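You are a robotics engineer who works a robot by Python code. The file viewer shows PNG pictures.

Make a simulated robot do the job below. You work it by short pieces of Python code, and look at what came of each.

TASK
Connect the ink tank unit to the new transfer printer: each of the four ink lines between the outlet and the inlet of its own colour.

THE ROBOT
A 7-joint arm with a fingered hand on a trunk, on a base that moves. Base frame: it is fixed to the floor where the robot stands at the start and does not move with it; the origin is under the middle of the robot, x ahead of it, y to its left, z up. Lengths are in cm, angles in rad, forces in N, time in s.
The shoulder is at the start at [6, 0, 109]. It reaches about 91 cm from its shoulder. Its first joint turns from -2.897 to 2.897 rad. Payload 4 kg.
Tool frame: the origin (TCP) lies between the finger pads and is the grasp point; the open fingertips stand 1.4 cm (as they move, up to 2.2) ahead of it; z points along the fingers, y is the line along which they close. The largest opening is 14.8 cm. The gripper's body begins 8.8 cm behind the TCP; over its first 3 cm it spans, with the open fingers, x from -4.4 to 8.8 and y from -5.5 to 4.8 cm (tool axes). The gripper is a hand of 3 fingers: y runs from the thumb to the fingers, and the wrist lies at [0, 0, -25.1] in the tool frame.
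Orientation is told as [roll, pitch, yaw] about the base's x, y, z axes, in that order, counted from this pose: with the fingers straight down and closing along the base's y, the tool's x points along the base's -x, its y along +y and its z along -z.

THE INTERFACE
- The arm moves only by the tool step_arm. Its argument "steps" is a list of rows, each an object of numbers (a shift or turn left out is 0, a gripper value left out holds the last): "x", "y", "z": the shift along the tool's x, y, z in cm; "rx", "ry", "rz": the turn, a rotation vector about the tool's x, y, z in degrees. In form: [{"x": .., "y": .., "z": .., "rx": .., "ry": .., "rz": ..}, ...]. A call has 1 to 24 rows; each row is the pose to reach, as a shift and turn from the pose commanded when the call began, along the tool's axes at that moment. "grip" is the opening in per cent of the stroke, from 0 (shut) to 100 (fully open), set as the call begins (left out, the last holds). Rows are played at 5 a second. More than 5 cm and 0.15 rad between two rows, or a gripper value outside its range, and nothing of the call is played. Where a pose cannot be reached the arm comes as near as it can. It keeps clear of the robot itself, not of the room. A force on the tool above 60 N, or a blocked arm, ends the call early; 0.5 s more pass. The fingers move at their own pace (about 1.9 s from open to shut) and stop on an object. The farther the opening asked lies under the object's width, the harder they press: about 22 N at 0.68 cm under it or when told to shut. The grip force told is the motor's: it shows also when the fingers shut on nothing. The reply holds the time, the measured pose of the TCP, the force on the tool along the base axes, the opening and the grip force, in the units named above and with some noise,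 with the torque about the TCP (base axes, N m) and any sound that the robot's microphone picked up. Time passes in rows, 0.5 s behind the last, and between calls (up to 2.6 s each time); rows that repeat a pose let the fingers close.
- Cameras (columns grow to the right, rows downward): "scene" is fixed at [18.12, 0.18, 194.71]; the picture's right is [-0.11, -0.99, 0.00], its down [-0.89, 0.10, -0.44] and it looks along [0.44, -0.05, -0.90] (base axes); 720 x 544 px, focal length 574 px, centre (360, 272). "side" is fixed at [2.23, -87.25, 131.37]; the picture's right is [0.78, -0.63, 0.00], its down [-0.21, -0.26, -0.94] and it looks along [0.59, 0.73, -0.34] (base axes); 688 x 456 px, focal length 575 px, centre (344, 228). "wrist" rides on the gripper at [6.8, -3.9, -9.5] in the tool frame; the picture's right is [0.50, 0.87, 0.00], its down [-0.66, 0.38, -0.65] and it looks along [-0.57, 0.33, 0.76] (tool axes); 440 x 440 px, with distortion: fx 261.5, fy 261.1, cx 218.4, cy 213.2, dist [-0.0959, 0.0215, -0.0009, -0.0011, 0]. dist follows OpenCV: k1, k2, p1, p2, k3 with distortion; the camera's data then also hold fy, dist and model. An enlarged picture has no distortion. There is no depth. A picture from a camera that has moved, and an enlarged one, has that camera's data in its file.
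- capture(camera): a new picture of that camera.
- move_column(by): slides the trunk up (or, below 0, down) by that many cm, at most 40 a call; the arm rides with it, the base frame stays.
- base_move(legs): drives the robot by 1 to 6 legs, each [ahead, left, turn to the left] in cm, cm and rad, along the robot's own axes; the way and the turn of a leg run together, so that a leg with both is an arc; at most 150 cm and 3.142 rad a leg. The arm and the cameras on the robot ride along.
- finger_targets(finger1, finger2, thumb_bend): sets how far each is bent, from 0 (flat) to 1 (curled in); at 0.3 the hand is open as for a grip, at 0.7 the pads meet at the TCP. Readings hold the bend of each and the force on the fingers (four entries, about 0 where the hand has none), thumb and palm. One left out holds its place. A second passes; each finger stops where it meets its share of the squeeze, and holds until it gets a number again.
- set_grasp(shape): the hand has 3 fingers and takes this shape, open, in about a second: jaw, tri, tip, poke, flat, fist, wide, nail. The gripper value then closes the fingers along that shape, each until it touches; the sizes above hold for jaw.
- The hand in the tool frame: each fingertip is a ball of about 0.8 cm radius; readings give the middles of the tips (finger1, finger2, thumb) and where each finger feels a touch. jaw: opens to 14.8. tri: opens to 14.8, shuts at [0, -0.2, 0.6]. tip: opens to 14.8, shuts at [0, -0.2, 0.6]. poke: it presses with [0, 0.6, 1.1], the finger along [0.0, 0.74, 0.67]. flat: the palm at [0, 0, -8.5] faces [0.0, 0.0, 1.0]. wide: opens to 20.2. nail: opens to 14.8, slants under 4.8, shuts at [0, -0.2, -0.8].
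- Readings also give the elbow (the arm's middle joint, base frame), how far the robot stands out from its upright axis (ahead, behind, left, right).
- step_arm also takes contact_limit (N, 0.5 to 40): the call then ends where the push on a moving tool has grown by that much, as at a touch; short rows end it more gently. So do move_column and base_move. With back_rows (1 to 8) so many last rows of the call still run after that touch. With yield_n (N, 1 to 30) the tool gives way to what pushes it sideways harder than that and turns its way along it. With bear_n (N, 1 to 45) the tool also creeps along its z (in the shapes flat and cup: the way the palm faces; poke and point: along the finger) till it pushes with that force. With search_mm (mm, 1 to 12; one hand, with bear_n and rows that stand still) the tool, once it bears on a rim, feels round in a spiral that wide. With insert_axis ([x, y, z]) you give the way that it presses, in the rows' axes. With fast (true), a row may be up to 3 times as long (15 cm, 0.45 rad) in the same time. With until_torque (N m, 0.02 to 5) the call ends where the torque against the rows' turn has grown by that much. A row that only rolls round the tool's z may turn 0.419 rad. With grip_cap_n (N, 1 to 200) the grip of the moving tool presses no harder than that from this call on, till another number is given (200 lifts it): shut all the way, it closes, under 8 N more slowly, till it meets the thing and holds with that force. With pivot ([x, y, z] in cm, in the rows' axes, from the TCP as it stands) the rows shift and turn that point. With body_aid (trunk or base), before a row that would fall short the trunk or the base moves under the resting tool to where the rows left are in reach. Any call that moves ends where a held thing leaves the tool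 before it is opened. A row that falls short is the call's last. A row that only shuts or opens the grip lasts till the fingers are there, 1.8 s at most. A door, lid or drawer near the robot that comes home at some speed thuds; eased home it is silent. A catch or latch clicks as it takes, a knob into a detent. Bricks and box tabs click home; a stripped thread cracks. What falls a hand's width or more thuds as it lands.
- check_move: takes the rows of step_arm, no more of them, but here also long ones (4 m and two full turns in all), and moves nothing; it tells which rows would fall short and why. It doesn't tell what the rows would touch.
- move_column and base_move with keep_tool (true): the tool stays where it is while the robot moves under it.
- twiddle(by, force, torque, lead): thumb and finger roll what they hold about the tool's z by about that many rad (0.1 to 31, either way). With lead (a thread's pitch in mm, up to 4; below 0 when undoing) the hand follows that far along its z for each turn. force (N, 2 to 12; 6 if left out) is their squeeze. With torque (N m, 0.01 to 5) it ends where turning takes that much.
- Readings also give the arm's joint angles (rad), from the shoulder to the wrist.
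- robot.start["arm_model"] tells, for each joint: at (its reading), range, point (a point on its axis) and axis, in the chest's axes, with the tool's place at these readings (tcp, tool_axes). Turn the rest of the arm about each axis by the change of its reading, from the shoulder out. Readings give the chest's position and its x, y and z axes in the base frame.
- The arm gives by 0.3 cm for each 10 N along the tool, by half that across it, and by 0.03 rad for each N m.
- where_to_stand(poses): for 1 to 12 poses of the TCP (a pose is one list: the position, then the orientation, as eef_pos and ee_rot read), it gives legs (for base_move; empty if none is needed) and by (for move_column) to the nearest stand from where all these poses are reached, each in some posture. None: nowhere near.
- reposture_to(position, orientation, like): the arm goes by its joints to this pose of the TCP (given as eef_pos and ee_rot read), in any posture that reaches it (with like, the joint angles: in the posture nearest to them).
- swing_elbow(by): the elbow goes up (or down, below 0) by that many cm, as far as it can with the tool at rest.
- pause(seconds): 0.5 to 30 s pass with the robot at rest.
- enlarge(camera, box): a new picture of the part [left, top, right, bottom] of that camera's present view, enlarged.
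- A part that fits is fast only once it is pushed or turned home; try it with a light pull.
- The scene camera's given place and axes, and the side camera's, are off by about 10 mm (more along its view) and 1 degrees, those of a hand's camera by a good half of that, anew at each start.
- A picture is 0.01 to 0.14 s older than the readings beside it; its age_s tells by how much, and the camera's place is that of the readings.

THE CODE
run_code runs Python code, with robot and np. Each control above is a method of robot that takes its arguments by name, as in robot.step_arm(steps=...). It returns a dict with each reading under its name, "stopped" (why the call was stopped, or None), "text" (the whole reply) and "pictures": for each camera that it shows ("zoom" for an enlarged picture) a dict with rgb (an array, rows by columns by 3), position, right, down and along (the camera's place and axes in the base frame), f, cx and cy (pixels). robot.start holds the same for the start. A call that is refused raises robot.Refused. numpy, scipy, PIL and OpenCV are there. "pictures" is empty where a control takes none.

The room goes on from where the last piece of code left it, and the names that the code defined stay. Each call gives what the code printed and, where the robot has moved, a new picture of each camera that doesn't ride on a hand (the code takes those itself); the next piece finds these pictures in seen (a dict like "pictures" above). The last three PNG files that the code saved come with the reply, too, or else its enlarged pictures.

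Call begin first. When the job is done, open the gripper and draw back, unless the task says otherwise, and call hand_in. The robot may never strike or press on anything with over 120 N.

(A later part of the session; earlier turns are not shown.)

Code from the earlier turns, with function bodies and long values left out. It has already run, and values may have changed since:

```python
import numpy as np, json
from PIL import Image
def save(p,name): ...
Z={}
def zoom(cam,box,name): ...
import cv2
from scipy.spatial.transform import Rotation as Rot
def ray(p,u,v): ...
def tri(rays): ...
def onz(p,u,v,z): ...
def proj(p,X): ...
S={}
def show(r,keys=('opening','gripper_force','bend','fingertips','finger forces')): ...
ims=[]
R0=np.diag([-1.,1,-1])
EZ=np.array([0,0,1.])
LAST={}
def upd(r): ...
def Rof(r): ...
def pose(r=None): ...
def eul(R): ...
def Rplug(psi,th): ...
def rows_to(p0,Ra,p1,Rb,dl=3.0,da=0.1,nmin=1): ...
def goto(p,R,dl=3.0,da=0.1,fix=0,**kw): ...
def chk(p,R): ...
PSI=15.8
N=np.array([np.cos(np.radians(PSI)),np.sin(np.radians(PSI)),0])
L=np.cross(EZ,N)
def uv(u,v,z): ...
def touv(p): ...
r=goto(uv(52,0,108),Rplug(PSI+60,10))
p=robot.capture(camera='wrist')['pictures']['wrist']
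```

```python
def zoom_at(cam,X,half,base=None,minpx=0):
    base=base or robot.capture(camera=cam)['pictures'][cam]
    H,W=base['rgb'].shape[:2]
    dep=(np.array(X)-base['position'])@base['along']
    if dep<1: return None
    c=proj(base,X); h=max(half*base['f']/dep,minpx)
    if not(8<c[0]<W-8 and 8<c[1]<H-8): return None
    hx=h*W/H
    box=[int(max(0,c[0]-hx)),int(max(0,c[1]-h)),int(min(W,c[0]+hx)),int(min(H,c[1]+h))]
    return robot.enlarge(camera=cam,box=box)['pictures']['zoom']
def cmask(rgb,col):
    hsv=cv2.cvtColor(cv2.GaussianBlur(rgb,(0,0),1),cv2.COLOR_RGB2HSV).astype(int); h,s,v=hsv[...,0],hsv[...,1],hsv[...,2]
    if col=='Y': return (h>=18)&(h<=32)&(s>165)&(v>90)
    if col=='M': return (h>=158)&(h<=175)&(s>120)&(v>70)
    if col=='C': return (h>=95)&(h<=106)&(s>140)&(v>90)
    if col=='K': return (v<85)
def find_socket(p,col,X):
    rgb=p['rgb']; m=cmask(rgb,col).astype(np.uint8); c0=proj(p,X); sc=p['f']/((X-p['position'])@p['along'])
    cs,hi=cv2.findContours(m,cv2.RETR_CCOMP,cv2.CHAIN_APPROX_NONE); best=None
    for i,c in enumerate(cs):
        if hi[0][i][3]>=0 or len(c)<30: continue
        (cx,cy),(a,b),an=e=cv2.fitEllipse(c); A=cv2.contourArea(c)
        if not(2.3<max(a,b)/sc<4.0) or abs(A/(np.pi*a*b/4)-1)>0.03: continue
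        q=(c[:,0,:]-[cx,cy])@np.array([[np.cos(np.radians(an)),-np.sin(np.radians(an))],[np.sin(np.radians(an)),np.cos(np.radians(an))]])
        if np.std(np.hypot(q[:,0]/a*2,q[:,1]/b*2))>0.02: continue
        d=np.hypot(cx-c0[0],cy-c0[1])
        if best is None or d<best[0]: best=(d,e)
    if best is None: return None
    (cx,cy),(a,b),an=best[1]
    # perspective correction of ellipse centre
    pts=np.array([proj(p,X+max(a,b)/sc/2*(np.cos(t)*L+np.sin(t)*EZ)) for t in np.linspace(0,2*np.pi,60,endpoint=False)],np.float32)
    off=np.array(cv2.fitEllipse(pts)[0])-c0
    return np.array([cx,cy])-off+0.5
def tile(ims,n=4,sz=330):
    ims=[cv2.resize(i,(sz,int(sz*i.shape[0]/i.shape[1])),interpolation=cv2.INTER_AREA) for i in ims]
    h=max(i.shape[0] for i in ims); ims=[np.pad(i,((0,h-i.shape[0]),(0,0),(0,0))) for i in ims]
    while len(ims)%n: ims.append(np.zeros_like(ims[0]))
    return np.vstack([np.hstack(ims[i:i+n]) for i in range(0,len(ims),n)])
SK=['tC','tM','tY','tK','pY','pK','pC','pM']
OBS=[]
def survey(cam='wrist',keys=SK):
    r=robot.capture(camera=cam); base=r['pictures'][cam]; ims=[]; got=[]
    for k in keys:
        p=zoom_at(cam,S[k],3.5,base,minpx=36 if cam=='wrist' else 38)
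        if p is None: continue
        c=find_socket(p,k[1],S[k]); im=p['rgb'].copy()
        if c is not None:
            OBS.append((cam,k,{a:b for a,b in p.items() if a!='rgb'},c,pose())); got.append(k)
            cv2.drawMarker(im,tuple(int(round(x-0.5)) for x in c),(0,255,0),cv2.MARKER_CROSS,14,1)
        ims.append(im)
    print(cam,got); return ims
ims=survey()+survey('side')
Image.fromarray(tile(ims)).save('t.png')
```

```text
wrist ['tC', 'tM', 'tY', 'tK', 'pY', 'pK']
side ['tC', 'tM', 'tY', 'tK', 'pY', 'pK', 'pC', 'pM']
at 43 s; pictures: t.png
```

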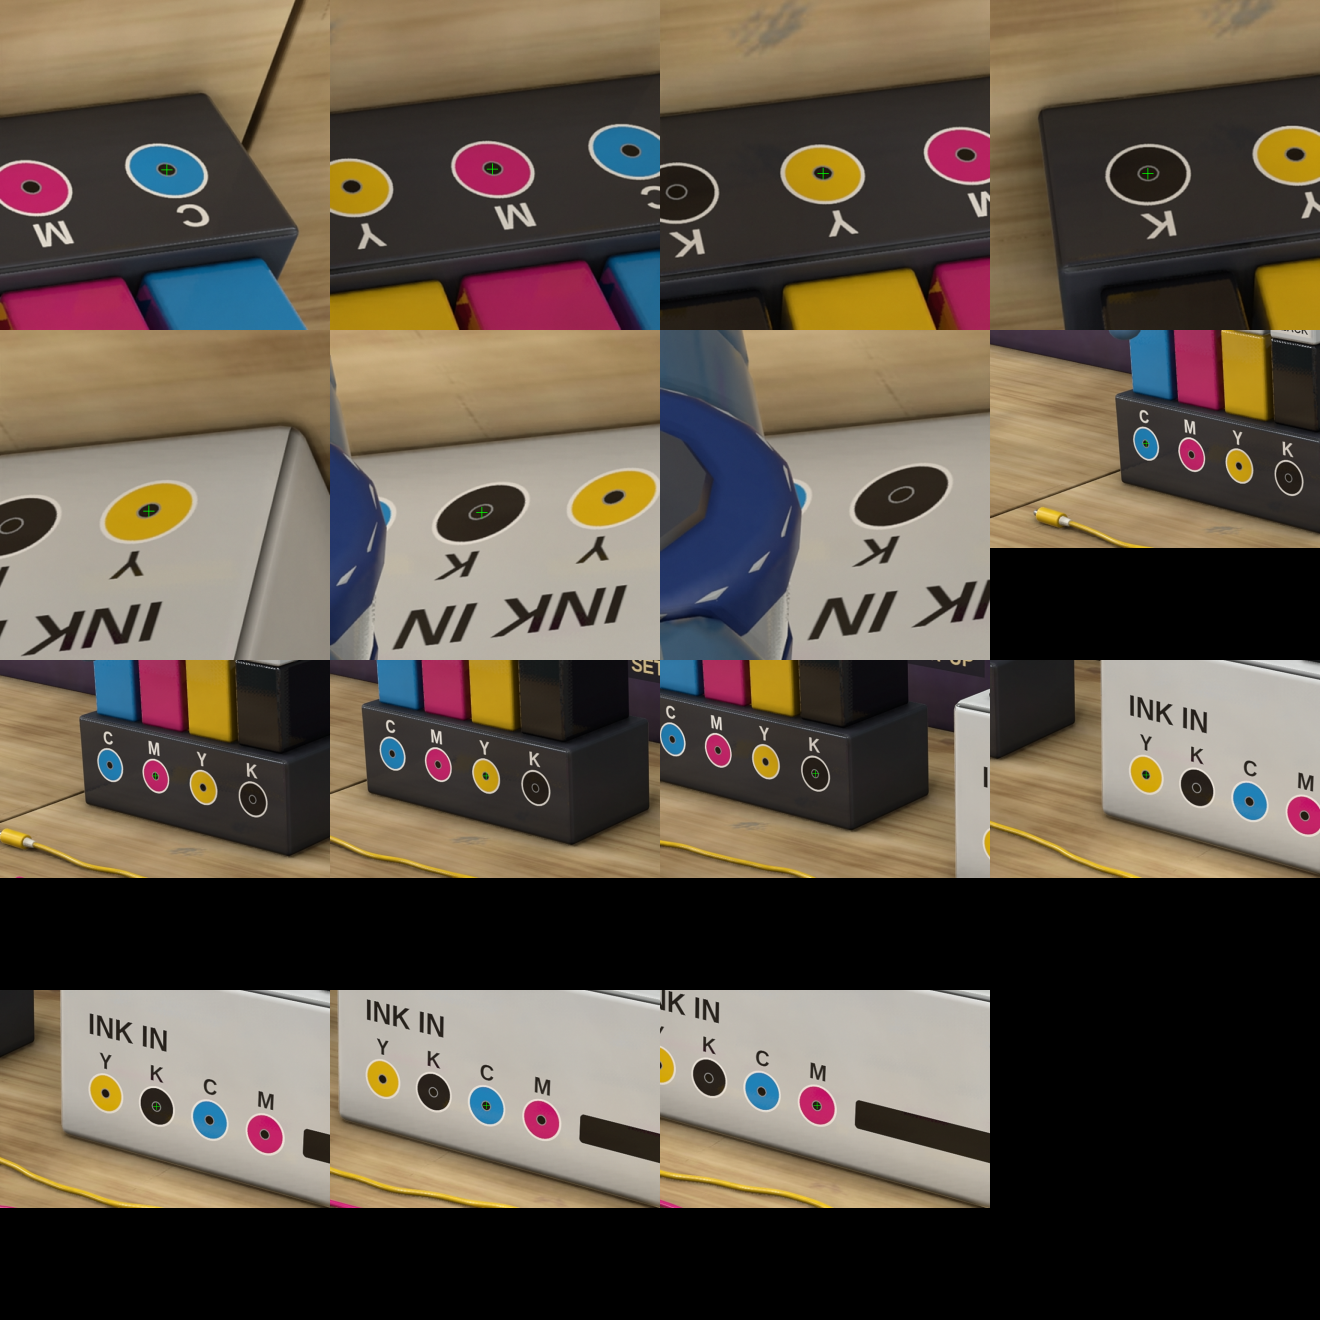

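```python
upd(robot.finger_targets(finger1=0.3,finger2=0.3,thumb_bend=0.3))
poses=[(56,10,95,PSI+60,10),(56,12,96,PSI+100,10),(56,12,98,PSI+10,25),(56,0,100,PSI+120,0),(50,-10,100,PSI+60,15),(54,-22,95,PSI+60,5),(54,-22,97,PSI+5,25),(52,-24,97,PSI+110,10),(54,-10,105,PSI-10,30),(48,-12,112,PSI+60,0)]
for u,v,z,ps,th in poses:
    r=goto(uv(u,v,z),Rplug(ps,th),contact_limit=None) if False else goto(uv(u,v,z),Rplug(ps,th))
    if r['stopped']: break
    upd(robot.pause(seconds=0.6))
    print(touv(pose()[0]),LAST['joint angles'],LAST['chest position']); ims=survey()
ims=survey('scene')
Image.fromarray(tile(ims)).save('t.png')
```

```text
[55.92 10.13 95.1 ] [-0.822, 0.593, -0.525, 1.667, 0.546, 0.911, -1.265] [-0.02, 0.15, 108.95]
wrist ['tC', 'tM', 'tY', 'tK']
[56.03 11.92 95.72] [-0.714, 0.646, -0.382, 1.506, 0.461, 1.086, -1.852] [-0.03, 0.15, 108.93]
wrist ['tC', 'tM', 'tY']
[55.91 12.14 97.97] [-1.229, 0.464, -0.819, 1.943, 0.648, 0.508, -0.424] [-0.04, 0.15, 108.98]
wrist ['tC', 'tM', 'tY', 'tK', 'pY', 'pK', 'pM']
[ 56.1   -0.07 100.12] [-0.607, 0.545, -0.429, 1.532, 0.246, 1.114, -2.248] [0.04, 0.03, 108.96]
wrist ['tC', 'tM', 'tY', 'tK']
[ 49.95 -10.04  99.88] [-0.435, 0.389, -0.6, 1.843, 0.567, 1.014, -1.768] [0.04, 0.03, 108.95]
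wrist ['tC', 'tM', 'tY', 'tK', 'pY', 'pK', 'pC']
[ 53.97 -22.09  95.21] [-0.244, 0.712, -0.625, 1.496, 0.543, 1.101, -1.845] [0.04, 0.03, 108.93]
wrist ['pY', 'pK', 'pC', 'pM']
[ 53.94 -21.85  96.72] [-0.34, 0.503, -0.721, 1.895, 0.962, 0.709, -1.33] [0.04, 0.03, 108.95]
wrist ['pY', 'pK', 'pC', 'pM']
[ 52.01 -24.05  97.23] [-0.045, 0.719, -0.45, 1.354, 0.414, 1.293, -2.67] [0.04, 0.03, 108.97]
wrist ['tC', 'tM', 'pY', 'pK']
[ 53.93 -10.   104.92] [-0.986, 0.201, -0.97, 2.051, 0.398, 0.478, -0.342] [0.03, 0.03, 108.97]
wrist ['pY', 'pK', 'pC', 'pM']
[ 47.96 -12.   111.97] [-0.651, 0.298, -0.78, 1.574, 0.22, 1.356, -1.478] [0.04, 0.03, 108.94]
wrist ['tC', 'tM', 'tY', 'tK', 'pY', 'pK', 'pC', 'pM']
scene ['tC', 'tM', 'tY', 'tK', 'pC', 'pM']
at 82 s; pictures: scene, side, t.png
```

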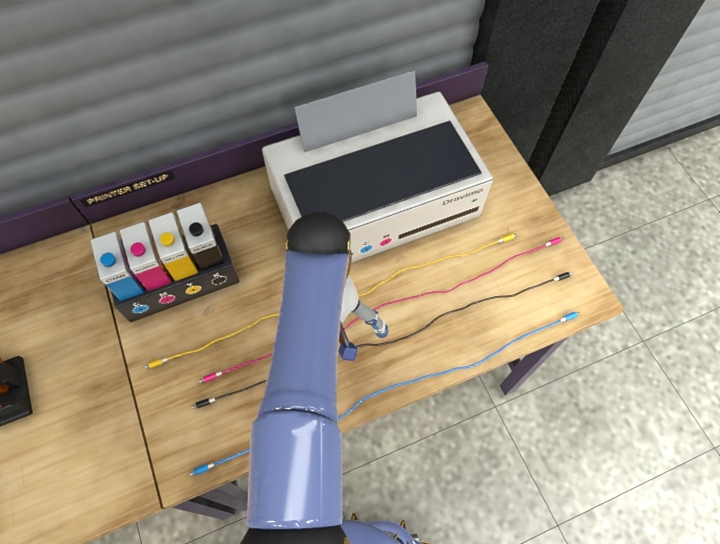

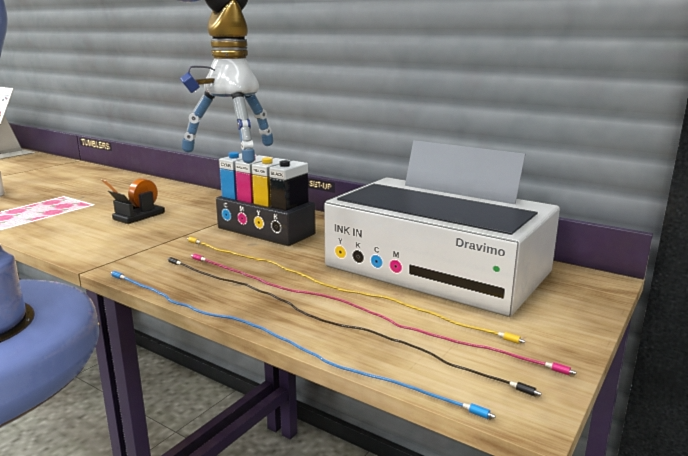

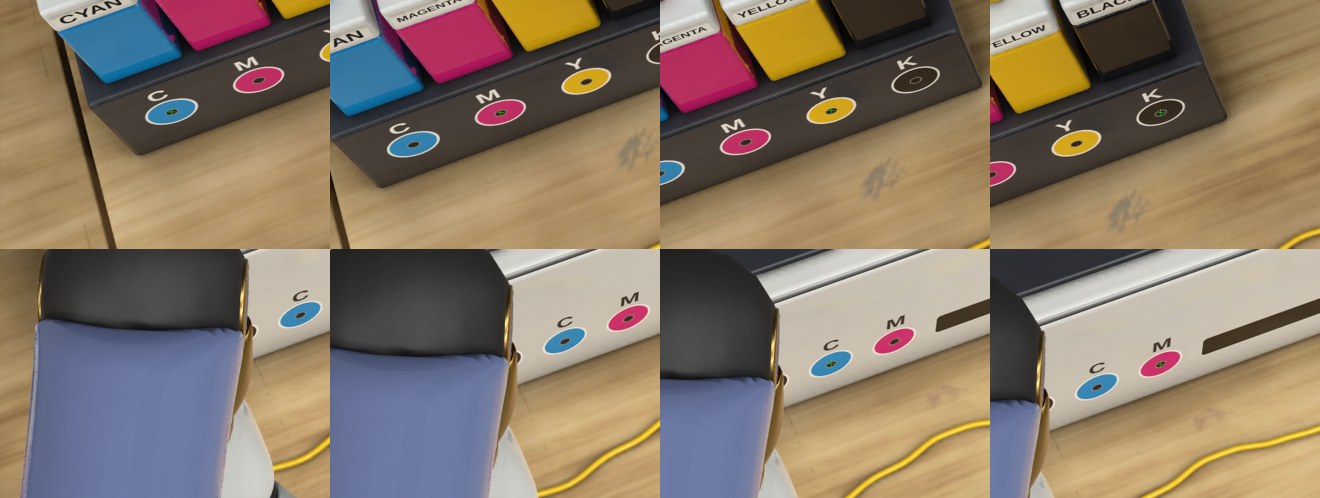

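```python
from scipy.optimize import least_squares
CAL={'wrist':np.zeros(6),'side':np.zeros(6),'scene':np.zeros(6)}
def corr(p,cam,c=None):
    c=CAL[cam] if c is None else c
    M=np.column_stack([p['right'],p['down'],p['along']]); q=dict(p)
    q['position']=np.array(p['position'])+M@c[:3]; M=M@Rot.from_rotvec(c[3:]).as_matrix()
    q['right'],q['down'],q['along']=M.T; return q
for o in OBS[::6]:
    if o[0]=='wrist':
        p,R=o[4]; print(R.T@(o[2]['position']-p), np.round(R.T@o[2]['along'],4)*100, o[2]['f'])
def res(x,full=False):
    cal={'wrist':x[:6],'side':x[6:12],'scene':x[12:18]}; X=dict(zip(SK,x[18:].reshape(-1,3))); out=[]
    for cam,k,p,c,_ in OBS:
        q=corr(p,cam,cal[cam]); dep=(X[k]-q['position'])@q['along']
        out+=list((proj(q,X[k])-c)/p['f']*dep/(0.03 if cam=='wrist' else 0.02))
    if full: return np.array(out).reshape(-1,2)*0.03
    out+=list(x[:3]/0.6)+list(x[3:6]/0.012)+list(x[6:9]/1.2)+list(x[9:12]/0.02)+list(x[12:15]/1.2)+list(x[15:18]/0.02)
    return np.array(out)
x0=np.r_[np.zeros(18),np.concatenate([S[k] for k in SK])]
sol=least_squares(res,x0,loss='soft_l1'); x=sol.x
sd=np.sqrt(np.diag(np.linalg.inv(sol.jac.T@sol.jac)))
for i,n in enumerate(CAL): CAL[n]=x[6*i:6*i+6]; print(n,x[6*i:6*i+3],np.degrees(x[6*i+3:6*i+6]),sd[6*i:6*i+3],np.degrees(sd[6*i+3:6*i+6]))
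for k,X,s in zip(SK,x[18:].reshape(-1,3),sd[18:].reshape(-1,3)): S[k]=X; print(k,X,touv(X),s)
rr=res(x,True); print(np.sqrt((rr**2).mean(0)),np.abs(rr).max())
print([(o[0][0],o[1],*np.round(r,2).tolist()) for o,r in zip(OBS,rr)])
```

```text
[ 6.86 -3.89 -9.36] [-56.54  32.61  75.76] 1528.5
[ 6.74 -3.74 -9.48] [-56.48  32.59  75.81] 1545.7
[ 6.73 -3.86 -9.69] [-56.52  32.58  75.78] 1583.1
[ 6.74 -3.83 -9.44] [-56.73  32.48  75.69] 1530.4
[ 6.74 -3.84 -9.54] [-56.57  32.58  75.75] 1530.4
[ 6.73 -3.78 -9.42] [-56.7   32.59  75.65] 1511.8
[ 6.65 -3.82 -9.47] [-56.45  32.9   75.7 ] 1506.3
[ 6.66 -3.73 -9.43] [-56.61  32.83  75.62] 1585.1
[ 6.63 -3.83 -9.54] [-56.69  32.68  75.62] 1567.1
wrist [ 0.21 -0.07  0.02] [ 0.17 -0.02  0.25] [0.05 0.06 0.05] [0.04 0.05 0.03]
side [ 0.3  -0.21 -0.21] [ 0.46 -0.01 -0.24] [0.61 0.87 0.65] [0.41 0.28 0.32]
scene [0.11 0.15 0.24] [-0.3  -0.09 -0.87] [0.75 1.05 0.15] [0.49 0.35 0.08]
tC [65.94 39.31 86.61] [74.15 19.87 86.61] [0.04 0.04 0.07]
tM [67.57 34.04 86.63] [74.28 14.36 86.63] [0.03 0.03 0.07]
tY [69.21 28.8  86.64] [74.44  8.87 86.64] [0.03 0.03 0.07]
tK [70.83 23.53 86.66] [74.56  3.35 86.66] [0.03 0.02 0.08]
pY [72.58  1.07 86.75] [ 70.13 -18.74  86.75] [0.03 0.02 0.08]
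pK [73.86 -3.23 86.75] [ 70.2  -23.22  86.75] [0.03 0.02 0.08]
pC [75.15 -7.52 86.76] [ 70.27 -27.7   86.76] [0.04 0.03 0.09]
pM [ 76.43 -11.8   86.77] [ 70.32 -32.17  86.77] [0.04 0.03 0.09]
[0.06 0.05] 0.19652803203403055
[('w', 'tC', 0.04, 0.09), ('w', 'tM', 0.05, 0.1), ('w', 'tY', 0.04, 0.1), ('w', 'tK', 0.03, 0.11), ('w', 'pY', -0.02, 0.11), ('w', 'pK', -0.01, 0.12), ('s', 'tC', -0.01, 0.0), ('s', 'tM', -0.01, -0.0), ('s', 'tY', 0.0, 0.0), ('s', 'tK', 0.02, -0.0), ('s', 'pY', -0.01, 0.0), ('s', 'pK', -0.0, 0.0), ('s', 'pC', 0.0, -0.0), ('s', 'pM', -0.0, 0.0), ('w', 'tC', -0.18, -0.1), ('w', 'tM', -0.18, -0.11), ('w', 'tY', -0.17, -0.11), ('w', 'tK', -0.2, -0.11), ('w', 'tC', 0.02, -0.01), ('w', 'tM', -0.01, -0.02), ('w', 'tY', -0.04, -0.02), ('w', 'tC', 0.01, 0.03), ('w', 'tM', 0.01, 0.01), ('w', 'tY', 0.03, -0.0), ('w', 'tK', 0.02, -0.0), ('w', 'pY', 0.0, 0.0), ('w', 'pK', 0.0, -0.0), ('w', 'pM', 0.02, 0.01), ('w', 'tC', 0.14, 0.03), ('w', 'tM', 0.14, 0.04), ('w', 'tY', 0.13, 0.02), ('w', 'tK', 0.11, 0.01), ('w', 'tC', 0.0, 0.02), ('w', 'tM', 0.01, 0.02), ('w', 'tY', 0.02, 0.02), ('w', 'tK', 0.03, 0.02), ('w', 'pY', -0.0, 0.02), ('w', 'pK', -0.0, 0.02), ('w', 'pC', -0.01, 0.03), ('w', 'pY', -0.01, 0.04), ('w', 'pK', -0.01, 0.03), ('w', 'pC', -0.02, 0.04), ('w', 'pM', -0.02, 0.04), ('w', 'pY', -0.0, -0.1), ('w', 'pK', -0.02, -0.08), ('w', 'pC', -0.02, -0.06), ('w', 'pM', -0.03, -0.05), ('w', 'tC', -0.1, 0.0), ('w', 'tM', -0.1, -0.01), ('w', 'pY', -0.0, -0.02), ('w', 'pK', 0.01, -0.01), ('w', 'pY', 0.01, -0.02), ('w', 'pK', 0.01, -0.01), ('w', 'pC', 0.0, -0.0), ('w', 'pM', 0.0, 0.02), ('w', 'tC', -0.03, -0.03), ('w', 'tM', -0.02, -0.03), ('w', 'tY', -0.02, -0.04), ('w', 'tK', -0.02, -0.03), ('w', 'pY', -0.0, -0.05), ('w', 'pK', 0.01, -0.05), ('w', 'pC', 0.02, -0.04),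 ('w', 'pM', 0.03, -0.02), ('s', 'tC', -0.0, 0.0), ('s', 'tM', -0.0, 0.0), ('s', 'tY', -0.0, -0.01), ('s', 'tK', 0.01, 0.0), ('s', 'pC', -0.0, 0.0), ('s', 'pM', 0.0, -0.0)]
at 82 s; pictures: none, as the robot has not moved
```

```python
for i in range(6):
    r=upd(robot.pause(seconds=0.5)); c=robot.capture(camera='wrist'); p=c['pictures']['wrist']
    print(r['eef_pos'],r['ee_rot'],c.get('eef_pos'),p['position'],np.round(p['along']*100,2),r['fingertips'])
print(c.keys()); print(c['text'])
```

```text
[49.42, 1.51, 111.97] [0.006, 0.001, -0.246] None [ 42.05  -0.65 121.49] [ 62.99  18.35 -75.47] [[7.11, 4.15, 0.49], [-7.09, 4.18, 0.54], [0.02, -8.28, 0.59]]
[49.42, 1.51, 111.97] [0.006, 0.001, -0.246] None [ 42.05  -0.65 121.49] [ 62.99  18.35 -75.46] [[7.11, 4.15, 0.49], [-7.09, 4.18, 0.54], [0.02, -8.28, 0.59]]
[49.42, 1.51, 111.97] [0.006, 0.001, -0.246] None [ 42.05  -0.65 121.49] [ 62.99  18.35 -75.46] [[7.11, 4.15, 0.49], [-7.09, 4.18, 0.54], [0.02, -8.28, 0.59]]
[49.42, 1.51, 111.97] [0.006, 0.001, -0.246] None [ 42.05  -0.65 121.49] [ 62.99  18.34 -75.46] [[7.11, 4.15, 0.49], [-7.09, 4.18, 0.54], [0.02, -8.28, 0.59]]
[49.42, 1.51, 111.97] [0.006, 0.001, -0.246] None [ 42.05  -0.65 121.49] [ 62.99  18.35 -75.47] [[7.11, 4.15, 0.49], [-7.09, 4.18, 0.54], [0.02, -8.28, 0.59]]
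[49.42, 1.51, 111.97] [0.006, 0.001, -0.246] None [ 42.05  -0.65 121.49] [ 62.99  18.34 -75.47] [[7.11, 4.15, 0.49], [-7.09, 4.18, 0.54], [0.02, -8.28, 0.59]]
dict_keys(['stopped', 'text', 'taken', 'pictures'])
taken
at 85 s; pictures: scene, side
```

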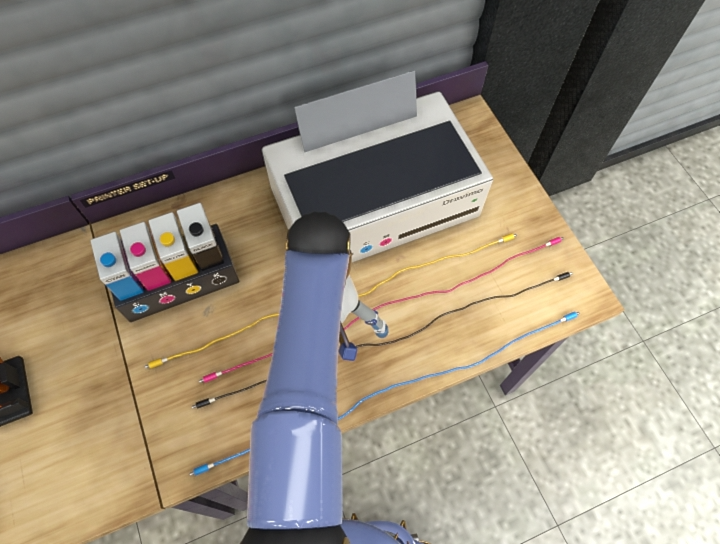

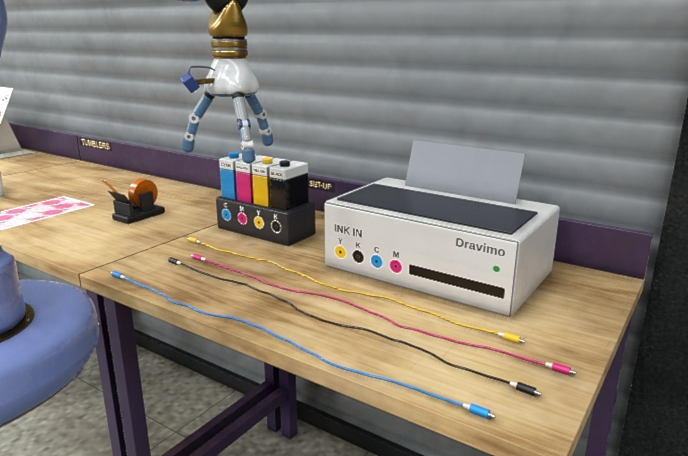

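```python
s4=corr(Z['s4'],'scene'); dd=corr(Z['d'],'side')
for k,a,b in (('Y',(214,69),(482,119)),('M',(417,120),(503,203)),('K',(389,218),(385,220)),('C',(384,467),(109,289))):
    print(k,tri([ray(s4,*a),ray(dd,*b)]))
PL={}
for k,tip,rear in (('YL',(172,82),(257,54)),('ML',(377,135),(460,105)),('KL',(348,234),(435,203)),('CL',(340,485),(431,449))):
    a=onz(s4,*tip,82.9); b=onz(s4,*rear,82.9); d=a-b; PL[k]=(a,np.degrees(np.arctan2(d[1],d[0]))); print(k,a,touv(a),np.linalg.norm(d),PL[k][1])
PINCH=np.array([0,0.9,0.6])
def hd(psi): return np.array([np.cos(np.radians(psi)),np.sin(np.radians(psi)),0])
upd(robot.finger_targets(finger1=0.5,finger2=0.5,thumb_bend=1.0))
tip,psi=PL['YL']; R=Rplug(psi,22); G=tip-3.1*hd(psi)
goto(uv(56,10,100),Rplug(psi,10))
r=goto(G+7*EZ-R@PINCH,R); print(r['text'])
def wz(X,half,name=None):
    p=zoom_at('wrist',X,half); 
    if name: save(p,name+'.png'); Z[name]=p
    return p
p=robot.capture(camera='wrist')['pictures']['wrist']; save(p,'w.png')
wz(G+0.5*hd(psi),4,'y1');
```

```text
Y (array([55.46, 36.81, 82.82]), [0.01, 0.01])
M (array([51.55, 26.01, 82.83]), [0.06, 0.06])
K (array([46.5 , 27.37, 82.84]), [0.05, 0.05])
C (array([34.22, 27.36, 82.82]), [0.01, 0.01])
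YL [54.94 38.96 82.9 ] [63.47 22.53 82.9 ] 4.559482442277906 104.17503389668502
ML [50.99 28.06 82.9 ] [56.7  13.12 82.9 ] 4.497163379347692 105.4821928928448
KL [45.9  29.43 82.9 ] [52.18 15.82 82.9 ] 4.596961009112445 104.82813721255003
CL [33.56 29.48 82.9 ] [40.32 19.22 82.9 ] 4.598282352246428 105.91891810507114
time_s: 89.8
eef_pos: [56.12, 34.99, 90.03]
ee_rot: [0.382, 0.004, 0.254]
ft_force: [0.8, 0.4, 0.3]
torque: [-0.03, 0.04, -0.03]
opening: 4.49
gripper_force: 0.1
shape: fingers
bend: [0.5, 0.5, 1.0]
finger forces: [0.0, 0.0, 0.0, 0.1, 0.0, 0.0]
fingertips: [[3.92, 2.33, 0.66], [-3.88, 2.15, 0.6], [0.0, 2.89, -3.92]]
joint angles: [-0.62, 0.932, -0.295, 1.192, 0.707, 1.079, -1.731]
elbow: [30.16, 16.01, 126.01]
joints allow a turn about the tool's z of: [4.887, -2.094]
trunk travel left (down, up): [-52.5, 6.5]
robot x, y, heading: [-0.06, -0.12, 0.004]
stands out: [63.0, 28.5, 39.8, 26.1]
chest position: [0.02, 0.02, 108.91]
chest axes: [[1.0, 0.0, 0.0001], [0.0, 1.0, 0.0], [-0.0001, 0.0, 1.0]]
at 90 s; pictures: scene, side, w.png, y1.png
```

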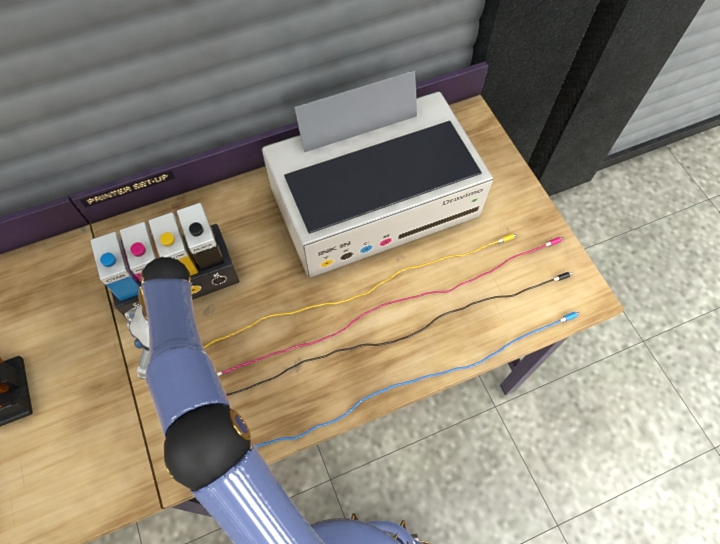

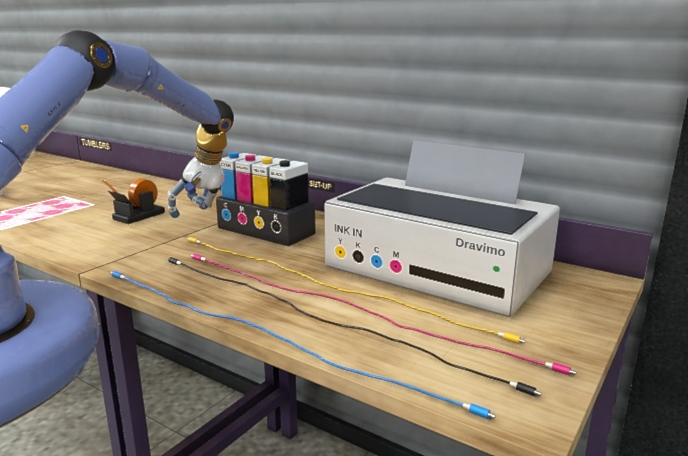

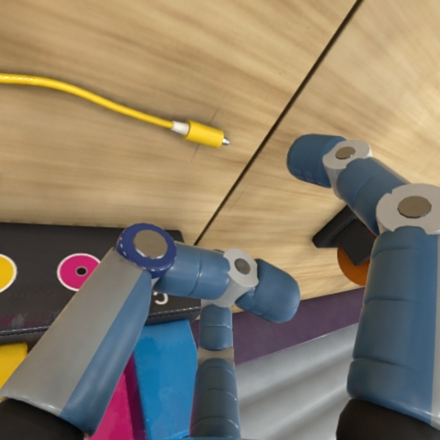

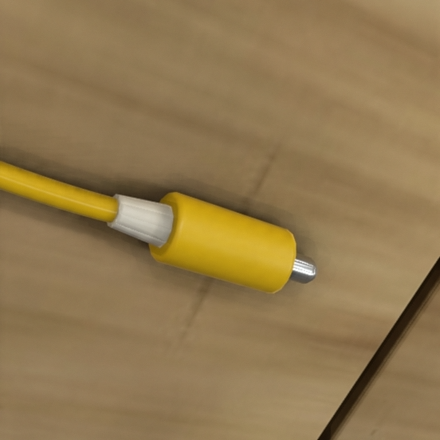

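```python
from scipy.ndimage import map_coordinates
DIM=dict(Rb=0.65,Lb=2.5,rp=0.25,Lp=1.0,Lr=1.1)
def projN(p,X):
    q=np.atleast_2d(X)-p['position']; w=q@p['along']
    return np.column_stack([p['cx']+p['f']*(q@p['right'])/w,p['cy']+p['f']*(q@p['down'])/w])-0.5
def dirv(psi,el): return np.cos(np.radians(el))*hd(psi)+np.sin(np.radians(el))*EZ
def plug_pts(p,F,d,D=None,bev=0.05):
    # outline points: list of (3D point, outward 3D normal, part)
    D=D or DIM; v=p['position']-(F-d*D['Lb']/2); w=v-(v@d)*d; dist=np.linalg.norm(w); a=w/dist; b=np.cross(d,a); behind=v@d<0
    P=[];Nn=[];part=[]
    for s in(1,-1):
        c=D['Rb']/dist; n=a*c+s*b*np.sqrt(1-c*c)
        for t in np.linspace(0.15,D['Lb']-0.15,16): P.append(F-d*t+n*D['Rb']);Nn.append(n);part.append(0)
        for t in np.linspace(0.4,D['Lp']-D['rp'],5): P.append(F+d*t+s*b*D['rp']);Nn.append(s*b);part.append(1)
    for t in np.radians(np.r_[np.linspace(-70,-35,5),np.linspace(-25,25,3),np.linspace(35,70,5)]):
        n=a*np.cos(t)+b*np.sin(t)
        if behind:
            P.append(F-d*bev*0.3+n*(D['Rb']-bev*0.3));Nn.append(n+d);part.append(2)
            if abs(t)>0.5: P.append(F-d*(D['Lb']-bev*0.3)+(n-2*a*np.cos(t))*(D['Rb']-bev*0.3));Nn.append(n-2*a*np.cos(t)-d);part.append(3)
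        else:
            P.append(F-d*(D['Lb']-bev*0.3)+n*(D['Rb']-bev*0.3));Nn.append(n-d);part.append(3)
            if abs(t)>0.5: P.append(F-d*bev*0.3+(n-2*a*np.cos(t))*(D['Rb']-bev*0.3));Nn.append(n-2*a*np.cos(t)+d);part.append(2)
    C=F+d*(D['Lp']-D['rp']); vv=p['position']-C; vv/=np.linalg.norm(vv); e=d-(d@vv)*vv; e/=np.linalg.norm(e); g=np.cross(vv,e)
    for t in np.radians(np.linspace(-70,70,9)):
        n=e*np.cos(t)+g*np.sin(t); P.append(C+n*D['rp']);Nn.append(n);part.append(4)
    P=np.array(P);Nn=np.array(Nn);part=np.array(part); U=projN(p,P); n2=projN(p,P+0.01*Nn)-U
    for k in(2,3):
        i=np.where(part==k)[0]
        if len(i):
            cen=F if k==2 else F-d*D['Lb']; T=np.cross(d,P[i]-cen); t2=projN(p,P[i]+0.01*T)-U[i]; m=np.column_stack([t2[:,1],-t2[:,0]])
            out=U[i]-projN(p,F-d*D['Lb']/2); n2[i]=m*np.sign((m*out).sum(1))[:,None]
    i=np.where(part<=1)[0]; t2=projN(p,P[i]+0.01*d)-U[i]; m=np.column_stack([t2[:,1],-t2[:,0]]); n2[i]=m*np.sign((m*n2[i]).sum(1))[:,None]
    return P,U,n2/np.linalg.norm(n2,axis=1)[:,None],part
def draw(p,F,d,D=None,extra=(),up=2,pts=None):
    im=cv2.resize(p['rgb'],None,fx=up,fy=up,interpolation=cv2.INTER_CUBIC)
    if F is not None:
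        for u in plug_pts(p,F,d,D)[1]: cv2.circle(im,tuple(int(round(x)) for x in (u+0.5)*up-0.5),1,(0,255,0),-1)
    if pts is not None:
        for u in pts: cv2.circle(im,tuple(int(round(x)) for x in (u+0.5)*up-0.5),1,(255,0,0),-1)
    for X in extra: cv2.drawMarker(im,tuple(int(round(x)) for x in (projN(p,X)[0]+0.5)*up-0.5),(255,0,0),cv2.MARKER_CROSS,12,1)
    return im
def edges(p,U,n2,w):
    lab=cv2.cvtColor(cv2.GaussianBlur(p['rgb'],(0,0),0.8).astype(np.float32)/255,cv2.COLOR_RGB2LAB); lab[...,0]*=0.6
    s=np.arange(-w,w+0.01,0.5); Q=U[:,None,:]+s[None,:,None]*n2[:,None,:]; T=np.column_stack([n2[:,1],-n2[:,0]])
    V=sum(np.stack([map_coordinates(lab[...,c],[Q[...,1]+k*T[:,1:2],Q[...,0]+k*T[:,0:1]],order=1,mode='nearest') for c in range(3)],-1) for k in(-1,0,1))/3
    g=np.linalg.norm(np.gradient(V,axis=1),axis=2); j=(g*np.exp(-0.5*(s/(0.9*w))**2)).argmax(1); gm=g[np.arange(len(U)),j]
    return U+s[j][:,None]*n2,(gm>0.5)&(j>0)&(j<len(s)-1)
def fit_plug(views,F,psi,el,free=(),prior=None,ws=(0.25,0.15,0.08,0.05),occ=None):
    x=np.r_[F,psi,el,[DIM[k] for k in free]]
    def un(x): return x[:3],dirv(x[3],x[4]),{**DIM,**dict(zip(free,x[5:]))}
    for w in ws:
        E=[]
        for p in views:
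            P,U,n2,part=plug_pts(p,*un(x)); sc=p['f']/((x[:3]-p['position'])@p['along']); e,ok=edges(p,U,n2,max(2.5,w*sc))
            if occ: ok&=~occ(p,P)
            E.append((e,n2,ok,sc))
        def f(x):
            o=[(((plug_pts(p,*un(x))[1]-e)*n2).sum(1)/max(0.7,w*sc/5))[ok] for p,(e,n2,ok,sc) in zip(views,E)]
            return np.concatenate(o+([prior(x)] if prior else []))
        so=least_squares(f,x,loss='cauchy',x_scale=np.r_[.1,.1,.1,2,2,[.05]*len(free)]); x=so.x
    sd=np.sqrt(np.abs(np.diag(np.linalg.pinv(so.jac.T@so.jac))))
    return x,sd,[e[ok] for e,_,ok,_ in E]
tip,psi=PL['YL']; F=tip-hd(psi)*1.0; F[2]=82.82
v1=corr(wz(F-hd(psi)*0.8,2.6),'wrist')
x,sd,E=fit_plug([v1,s4,dd],F,psi,0,free=('Rb','Lb','rp','Lp'),ws=(0.3,0.25,0.15,0.08,0.05))
print(x,sd); D=dict(DIM,**dict(zip(('Rb','Lb','rp','Lp'),x[5:])))
Image.fromarray(draw(v1,x[:3],dirv(*x[3:5]),D,pts=E[0])).save('t.png')
Image.fromarray(np.vstack([draw(s4,x[:3],dirv(*x[3:5]),D,up=5)[200:500,800:1400],draw(dd,x[:3],dirv(*x[3:5]),D,up=5)[450:750,2100:2700]])).save('t2.png')
```

```text
[ 55.27  38.17  82.74 107.43   1.84   0.65   2.54   0.1    0.89] [0.01 0.01 0.01 0.28 0.49 0.   0.01 0.   0.01]
at 90 s; pictures: t.png, t2.png
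```

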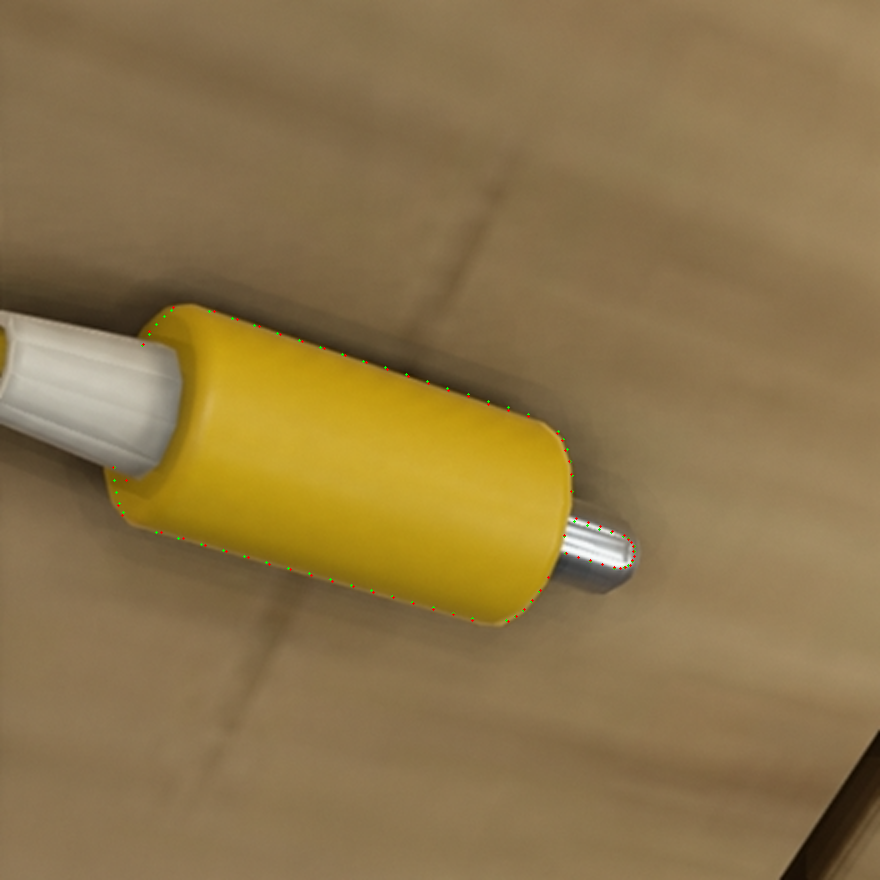

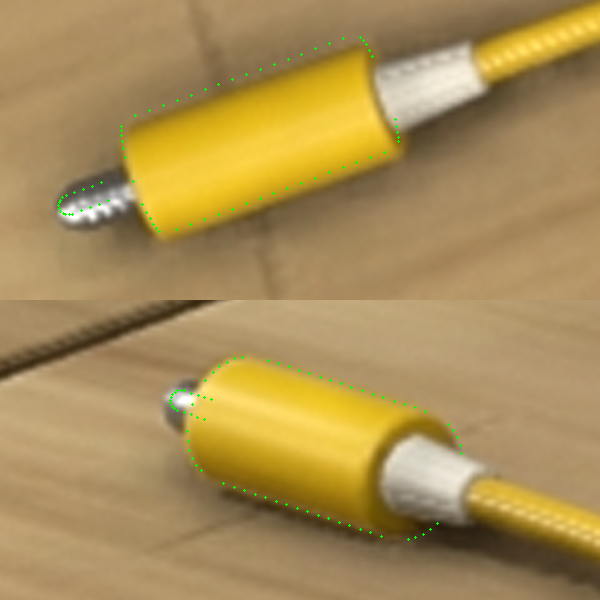

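```python
DIM.update(Rb=0.65,Lb=2.52,rp=0.25,Lp=0.9)
W=[o for o in OBS if o[0]=='wrist']; seenp={tuple(o[4][0]):o for o in W}
CT=np.mean([o[4][1].T@(o[2]['position']-o[4][0]) for o in seenp.values()],0)
CR=Rot.from_matrix([o[4][1].T@np.column_stack([o[2]['right'],o[2]['down'],o[2]['along']]) for o in seenp.values()]).mean().as_matrix()
print(CT,CR)
def wcam(p,ps=None):
    P,R=ps or pose(); q=dict(p); q['position']=P+R@CT; q['right'],q['down'],q['along']=(R@CR).T
    return corr(q,'wrist')
def wzoom(X,half):
    return wcam(zoom_at('wrist',X,half,wcam(robot.capture(camera='wrist')['pictures']['wrist'])))
_pp=plug_pts
def seg_dist(A,B,C,D_):
    # min distance between segments A->B (many B) and C->D, sampled
    t=np.linspace(0,1,12)[:,None]; Q=C+(D_-C)*t; V=B-A; s=np.clip(((Q[None]-A)*V[:,None]).sum(2)/(V*V).sum(1)[:,None],0,1)
    return np.linalg.norm(A+s[...,None]*V[:,None]-Q[None],axis=2).min(1)
def finger_caps():
    P,R=pose(); out=[]
    for t in LAST['fingertips'][:2]:
        t=np.array(t); e=np.array([np.sign(t[0])*0.866,0.5,0]); r=t@e; tp=e*r+EZ*0.6
        j=e*(r+1.25)+EZ*-0.6; k=e*(4.1+0.45*(r-1.7))+EZ*-3.5; b=e*3.6+EZ*-8.2
        out+=[(P+R@tp,P+R@j,0.93),(P+R@j,P+R@k,0.9),(P+R@k,P+R@b,1.0)]
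    return out
def occ_f(p,P):
    o=np.zeros(len(P),bool)
    for a,b,r in finger_caps(): o|=seg_dist(p['position'],P,a,b)<r
    return o
def fit_b(views,F,psi,el,prior=None,ws=(0.3,0.2,0.12,0.06,0.04),fing=True):
    def occ(p,P):
        o=occ_f(p,P) if fing else np.zeros(len(P),bool)
        part=plug_pts(p,F,dirv(psi,el))[3]
        if len(part)!=len(P): part=np.r_[([0]*16+[1]*5)*2,[2]*(len(P)-51),[4]*9]
        return o|(part==1)|(part==4)
    return fit_plug(views,F,psi,el,prior=prior,ws=ws,occ=occ)
PINCH=np.array([0,0.84,0.6]); TH=22; GB=1.6; ZP=82.78
F=x[:3].copy(); psi=x[3]-1
upd(robot.finger_targets(finger1=0.57,finger2=0.57))
R=Rplug(psi,TH); r=goto(F-GB*hd(psi)+2.5*EZ-R@PINCH,R); upd(robot.pause(seconds=0.5))
v1=wzoom(F-hd(psi)*0.8,2.6)
x,sd,E=fit_b([v1],F,psi,0,prior=lambda x:np.array([(x[2]-ZP)/0.1,x[4]/0.3]))
print(x,sd,LAST['fingertips'])
Image.fromarray(draw(v1,x[:3],dirv(*x[3:5]),pts=E[0])).save('t.png')
save(robot.capture(camera='wrist')['pictures']['wrist'],'w.png')
```

```text
[ 6.71 -3.8  -9.5 ] [[ 0.5  -0.66 -0.57]
 [ 0.87  0.38  0.33]
 [-0.   -0.65  0.76]]
[ 55.36  38.04  82.9  108.42   3.84] [0.01 0.02 0.02 0.47 0.69] [[2.83, 1.69, 0.63], [-2.96, 1.69, 0.64], [0.0, 2.89, -3.92]]
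at 92 s; pictures: scene, side, t.png, w.png
```

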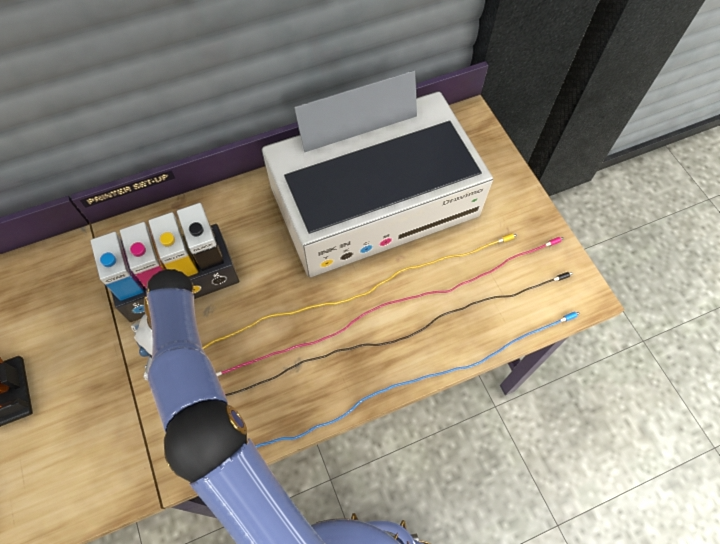

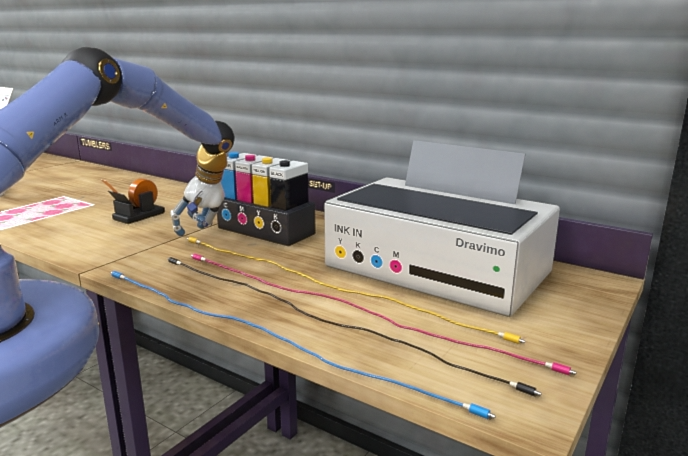

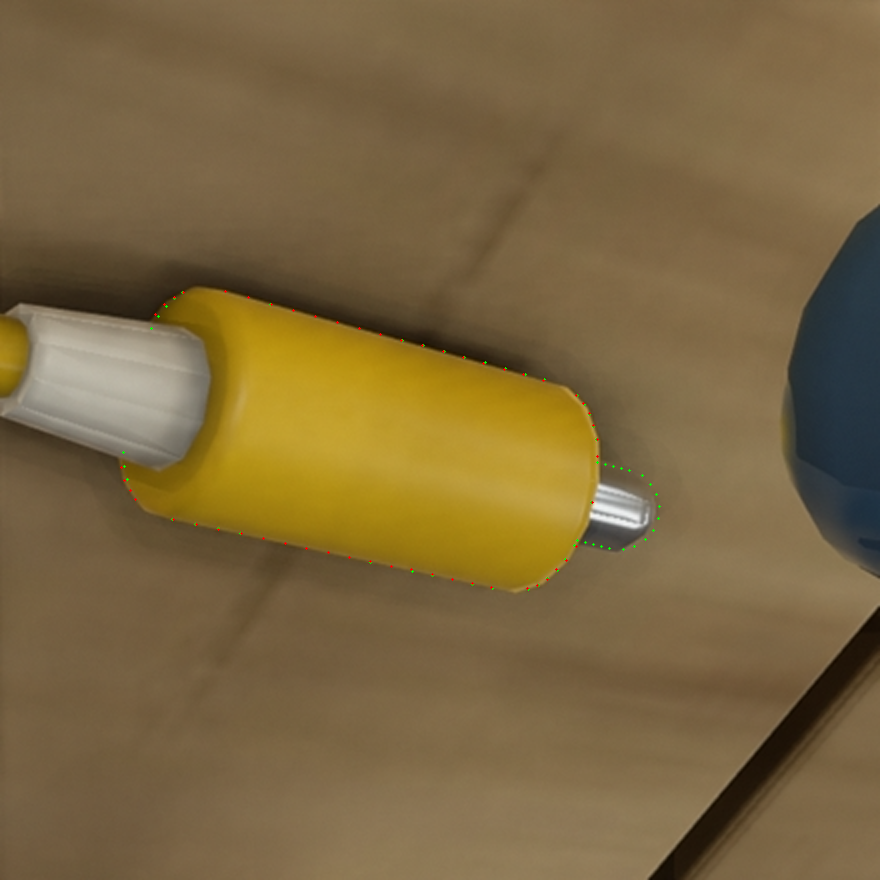

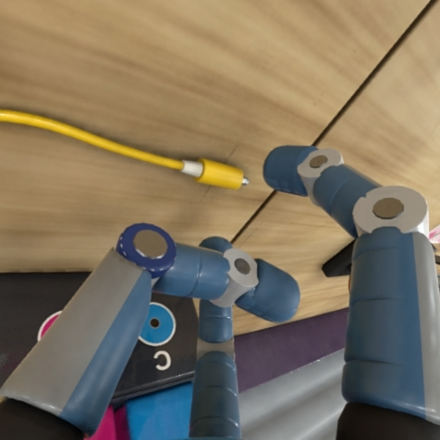

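```python
def occ_b(p,P,F=None): return np.zeros(len(P),bool)
x,sd,E=fit_b([v1],F,105.5,0,prior=lambda x:np.array([x[4]/0.003]))
print(x,sd)
def rel(dp,n=None,dl=1.0,hold=1,dR=None,**kw):
    P,R=pose(); rows=rows_to(P,R,P+np.array(dp),R if dR is None else dR@R,dl,0.08,n or 1)
    r=upd(robot.step_arm(steps=rows+[rows[-1]]*hold,**kw))
    return r
def st(r=None):
    r=r or LAST
    print('pos',np.array(r['eef_pos']),'rot',np.degrees(r['ee_rot']),'F',r.get('mean force',r['ft_force']),'T',r['torque'],'ff',r['finger forces'],'tips',r['fingertips'][:2],'stop',r['stopped'],{k:r[k] for k in r if 'sound' in k or 'hear' in k})
F=x[:3].copy(); psi=x[3]; R=Rplug(psi,TH)
upd(robot.finger_targets(finger1=0.62,finger2=0.62))
tgt=F-GB*hd(psi); tgt[2]+=0.6
r=goto(tgt-R@PINCH,R,dl=0.6); st()
r=rel([0,0,-1.0],n=20,contact_limit=2.5); st(); print(r['text'])
upd(robot.pause(seconds=0.5)); st()
P,R=pose(); print('tips z',[(P+R@np.array(t))[2] for t in LAST['fingertips']], P+R@PINCH)
v1=wzoom(F-hd(psi)*0.8,3.2); save(v1,'w.png')
p=zoom_at('side',F,5,minpx=38); save(p,'s.png')
```

```text
[ 55.35  37.94  82.95 106.15   0.  ] [0.01 0.02 0.02 0.21 0.  ]
pose error 0.33 0.17
pos [55.82 35.65 83.81] rot [21.89  0.11 16.21] F [0.3, 0.3, 0.1] T [-0.02, 0.0, -0.01] ff [0.0, 0.0, 0.0, 0.0, 0.0, 0.0] tips [[1.95, 1.07, 0.63], [-1.93, 1.12, 0.56]] stop None {}
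pos [55.78 35.67 83.12] rot [21.89  0.11 16.21] F [0.2, -0.4, 0.3] T [0.01, -0.02, -0.01] ff [0.2, 0.9, 0.0, 0.0, 0.1, 0.1] tips [[1.99, 1.15, 0.56], [-1.93, 1.12, 0.56]] stop stopped in row 18: the force on the tool changed by as much as was asked; the commanded pose now lies on the row's line, as far along as the tool got {}
time_s: 98.2
eef_pos: [55.78, 35.67, 83.12]
ee_rot: [0.382, 0.002, 0.283]
ft_force: [0.2, -0.4, 0.3]
torque: [0.01, -0.02, -0.01]
opening: 3.68
gripper_force: 0.6
shape: fingers
bend: [0.62, 0.62, 1.0]
finger forces: [0.2, 0.9, 0.0, 0.0, 0.1, 0.1]
fingertips: [[1.99, 1.15, 0.56], [-1.93, 1.12, 0.56], [0.0, 2.89, -3.92]]
touch: [-, [-2.12, 0.7, 1.51], -]
joint angles: [-0.614, 1.052, -0.264, 1.182, 0.749, 0.984, -1.812]
elbow: [31.89, 17.25, 122.71]
joints allow a turn about the tool's z of: [4.887, -2.094]
trunk travel left (down, up): [-52.6, 6.4]
robot x, y, heading: [-0.06, -0.12, 0.004]
stands out: [62.9, 28.5, 39.5, 26.1]
chest position: [0.04, 0.03, 108.98]
chest axes: [[1.0, 0.0, -0.0001], [0.0, 1.0, -0.0001], [0.0001, 0.0001, 1.0]]
stopped in row 18: the force on the tool changed by as much as was asked; the commanded pose now lies on the row's line, as far along as the tool got
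pos [55.78 35.67 83.12] rot [21.89  0.11 16.21] F [0.1, -0.25, 0.96] T [-0.01, 0.03, -0.01] ff [0.3, 0.5, 0.0, 0.1, 0.0, 0.0] tips [[1.99, 1.15, 0.56], [-1.93, 1.12, 0.56]] stop None {}
tips z [np.float64(83.03303806800683), np.float64(83.01401478393196), np.float64(87.8347663373408)] [55.5  36.63 82.88]
at 99 s; pictures: scene, side, w.png, s.png
```

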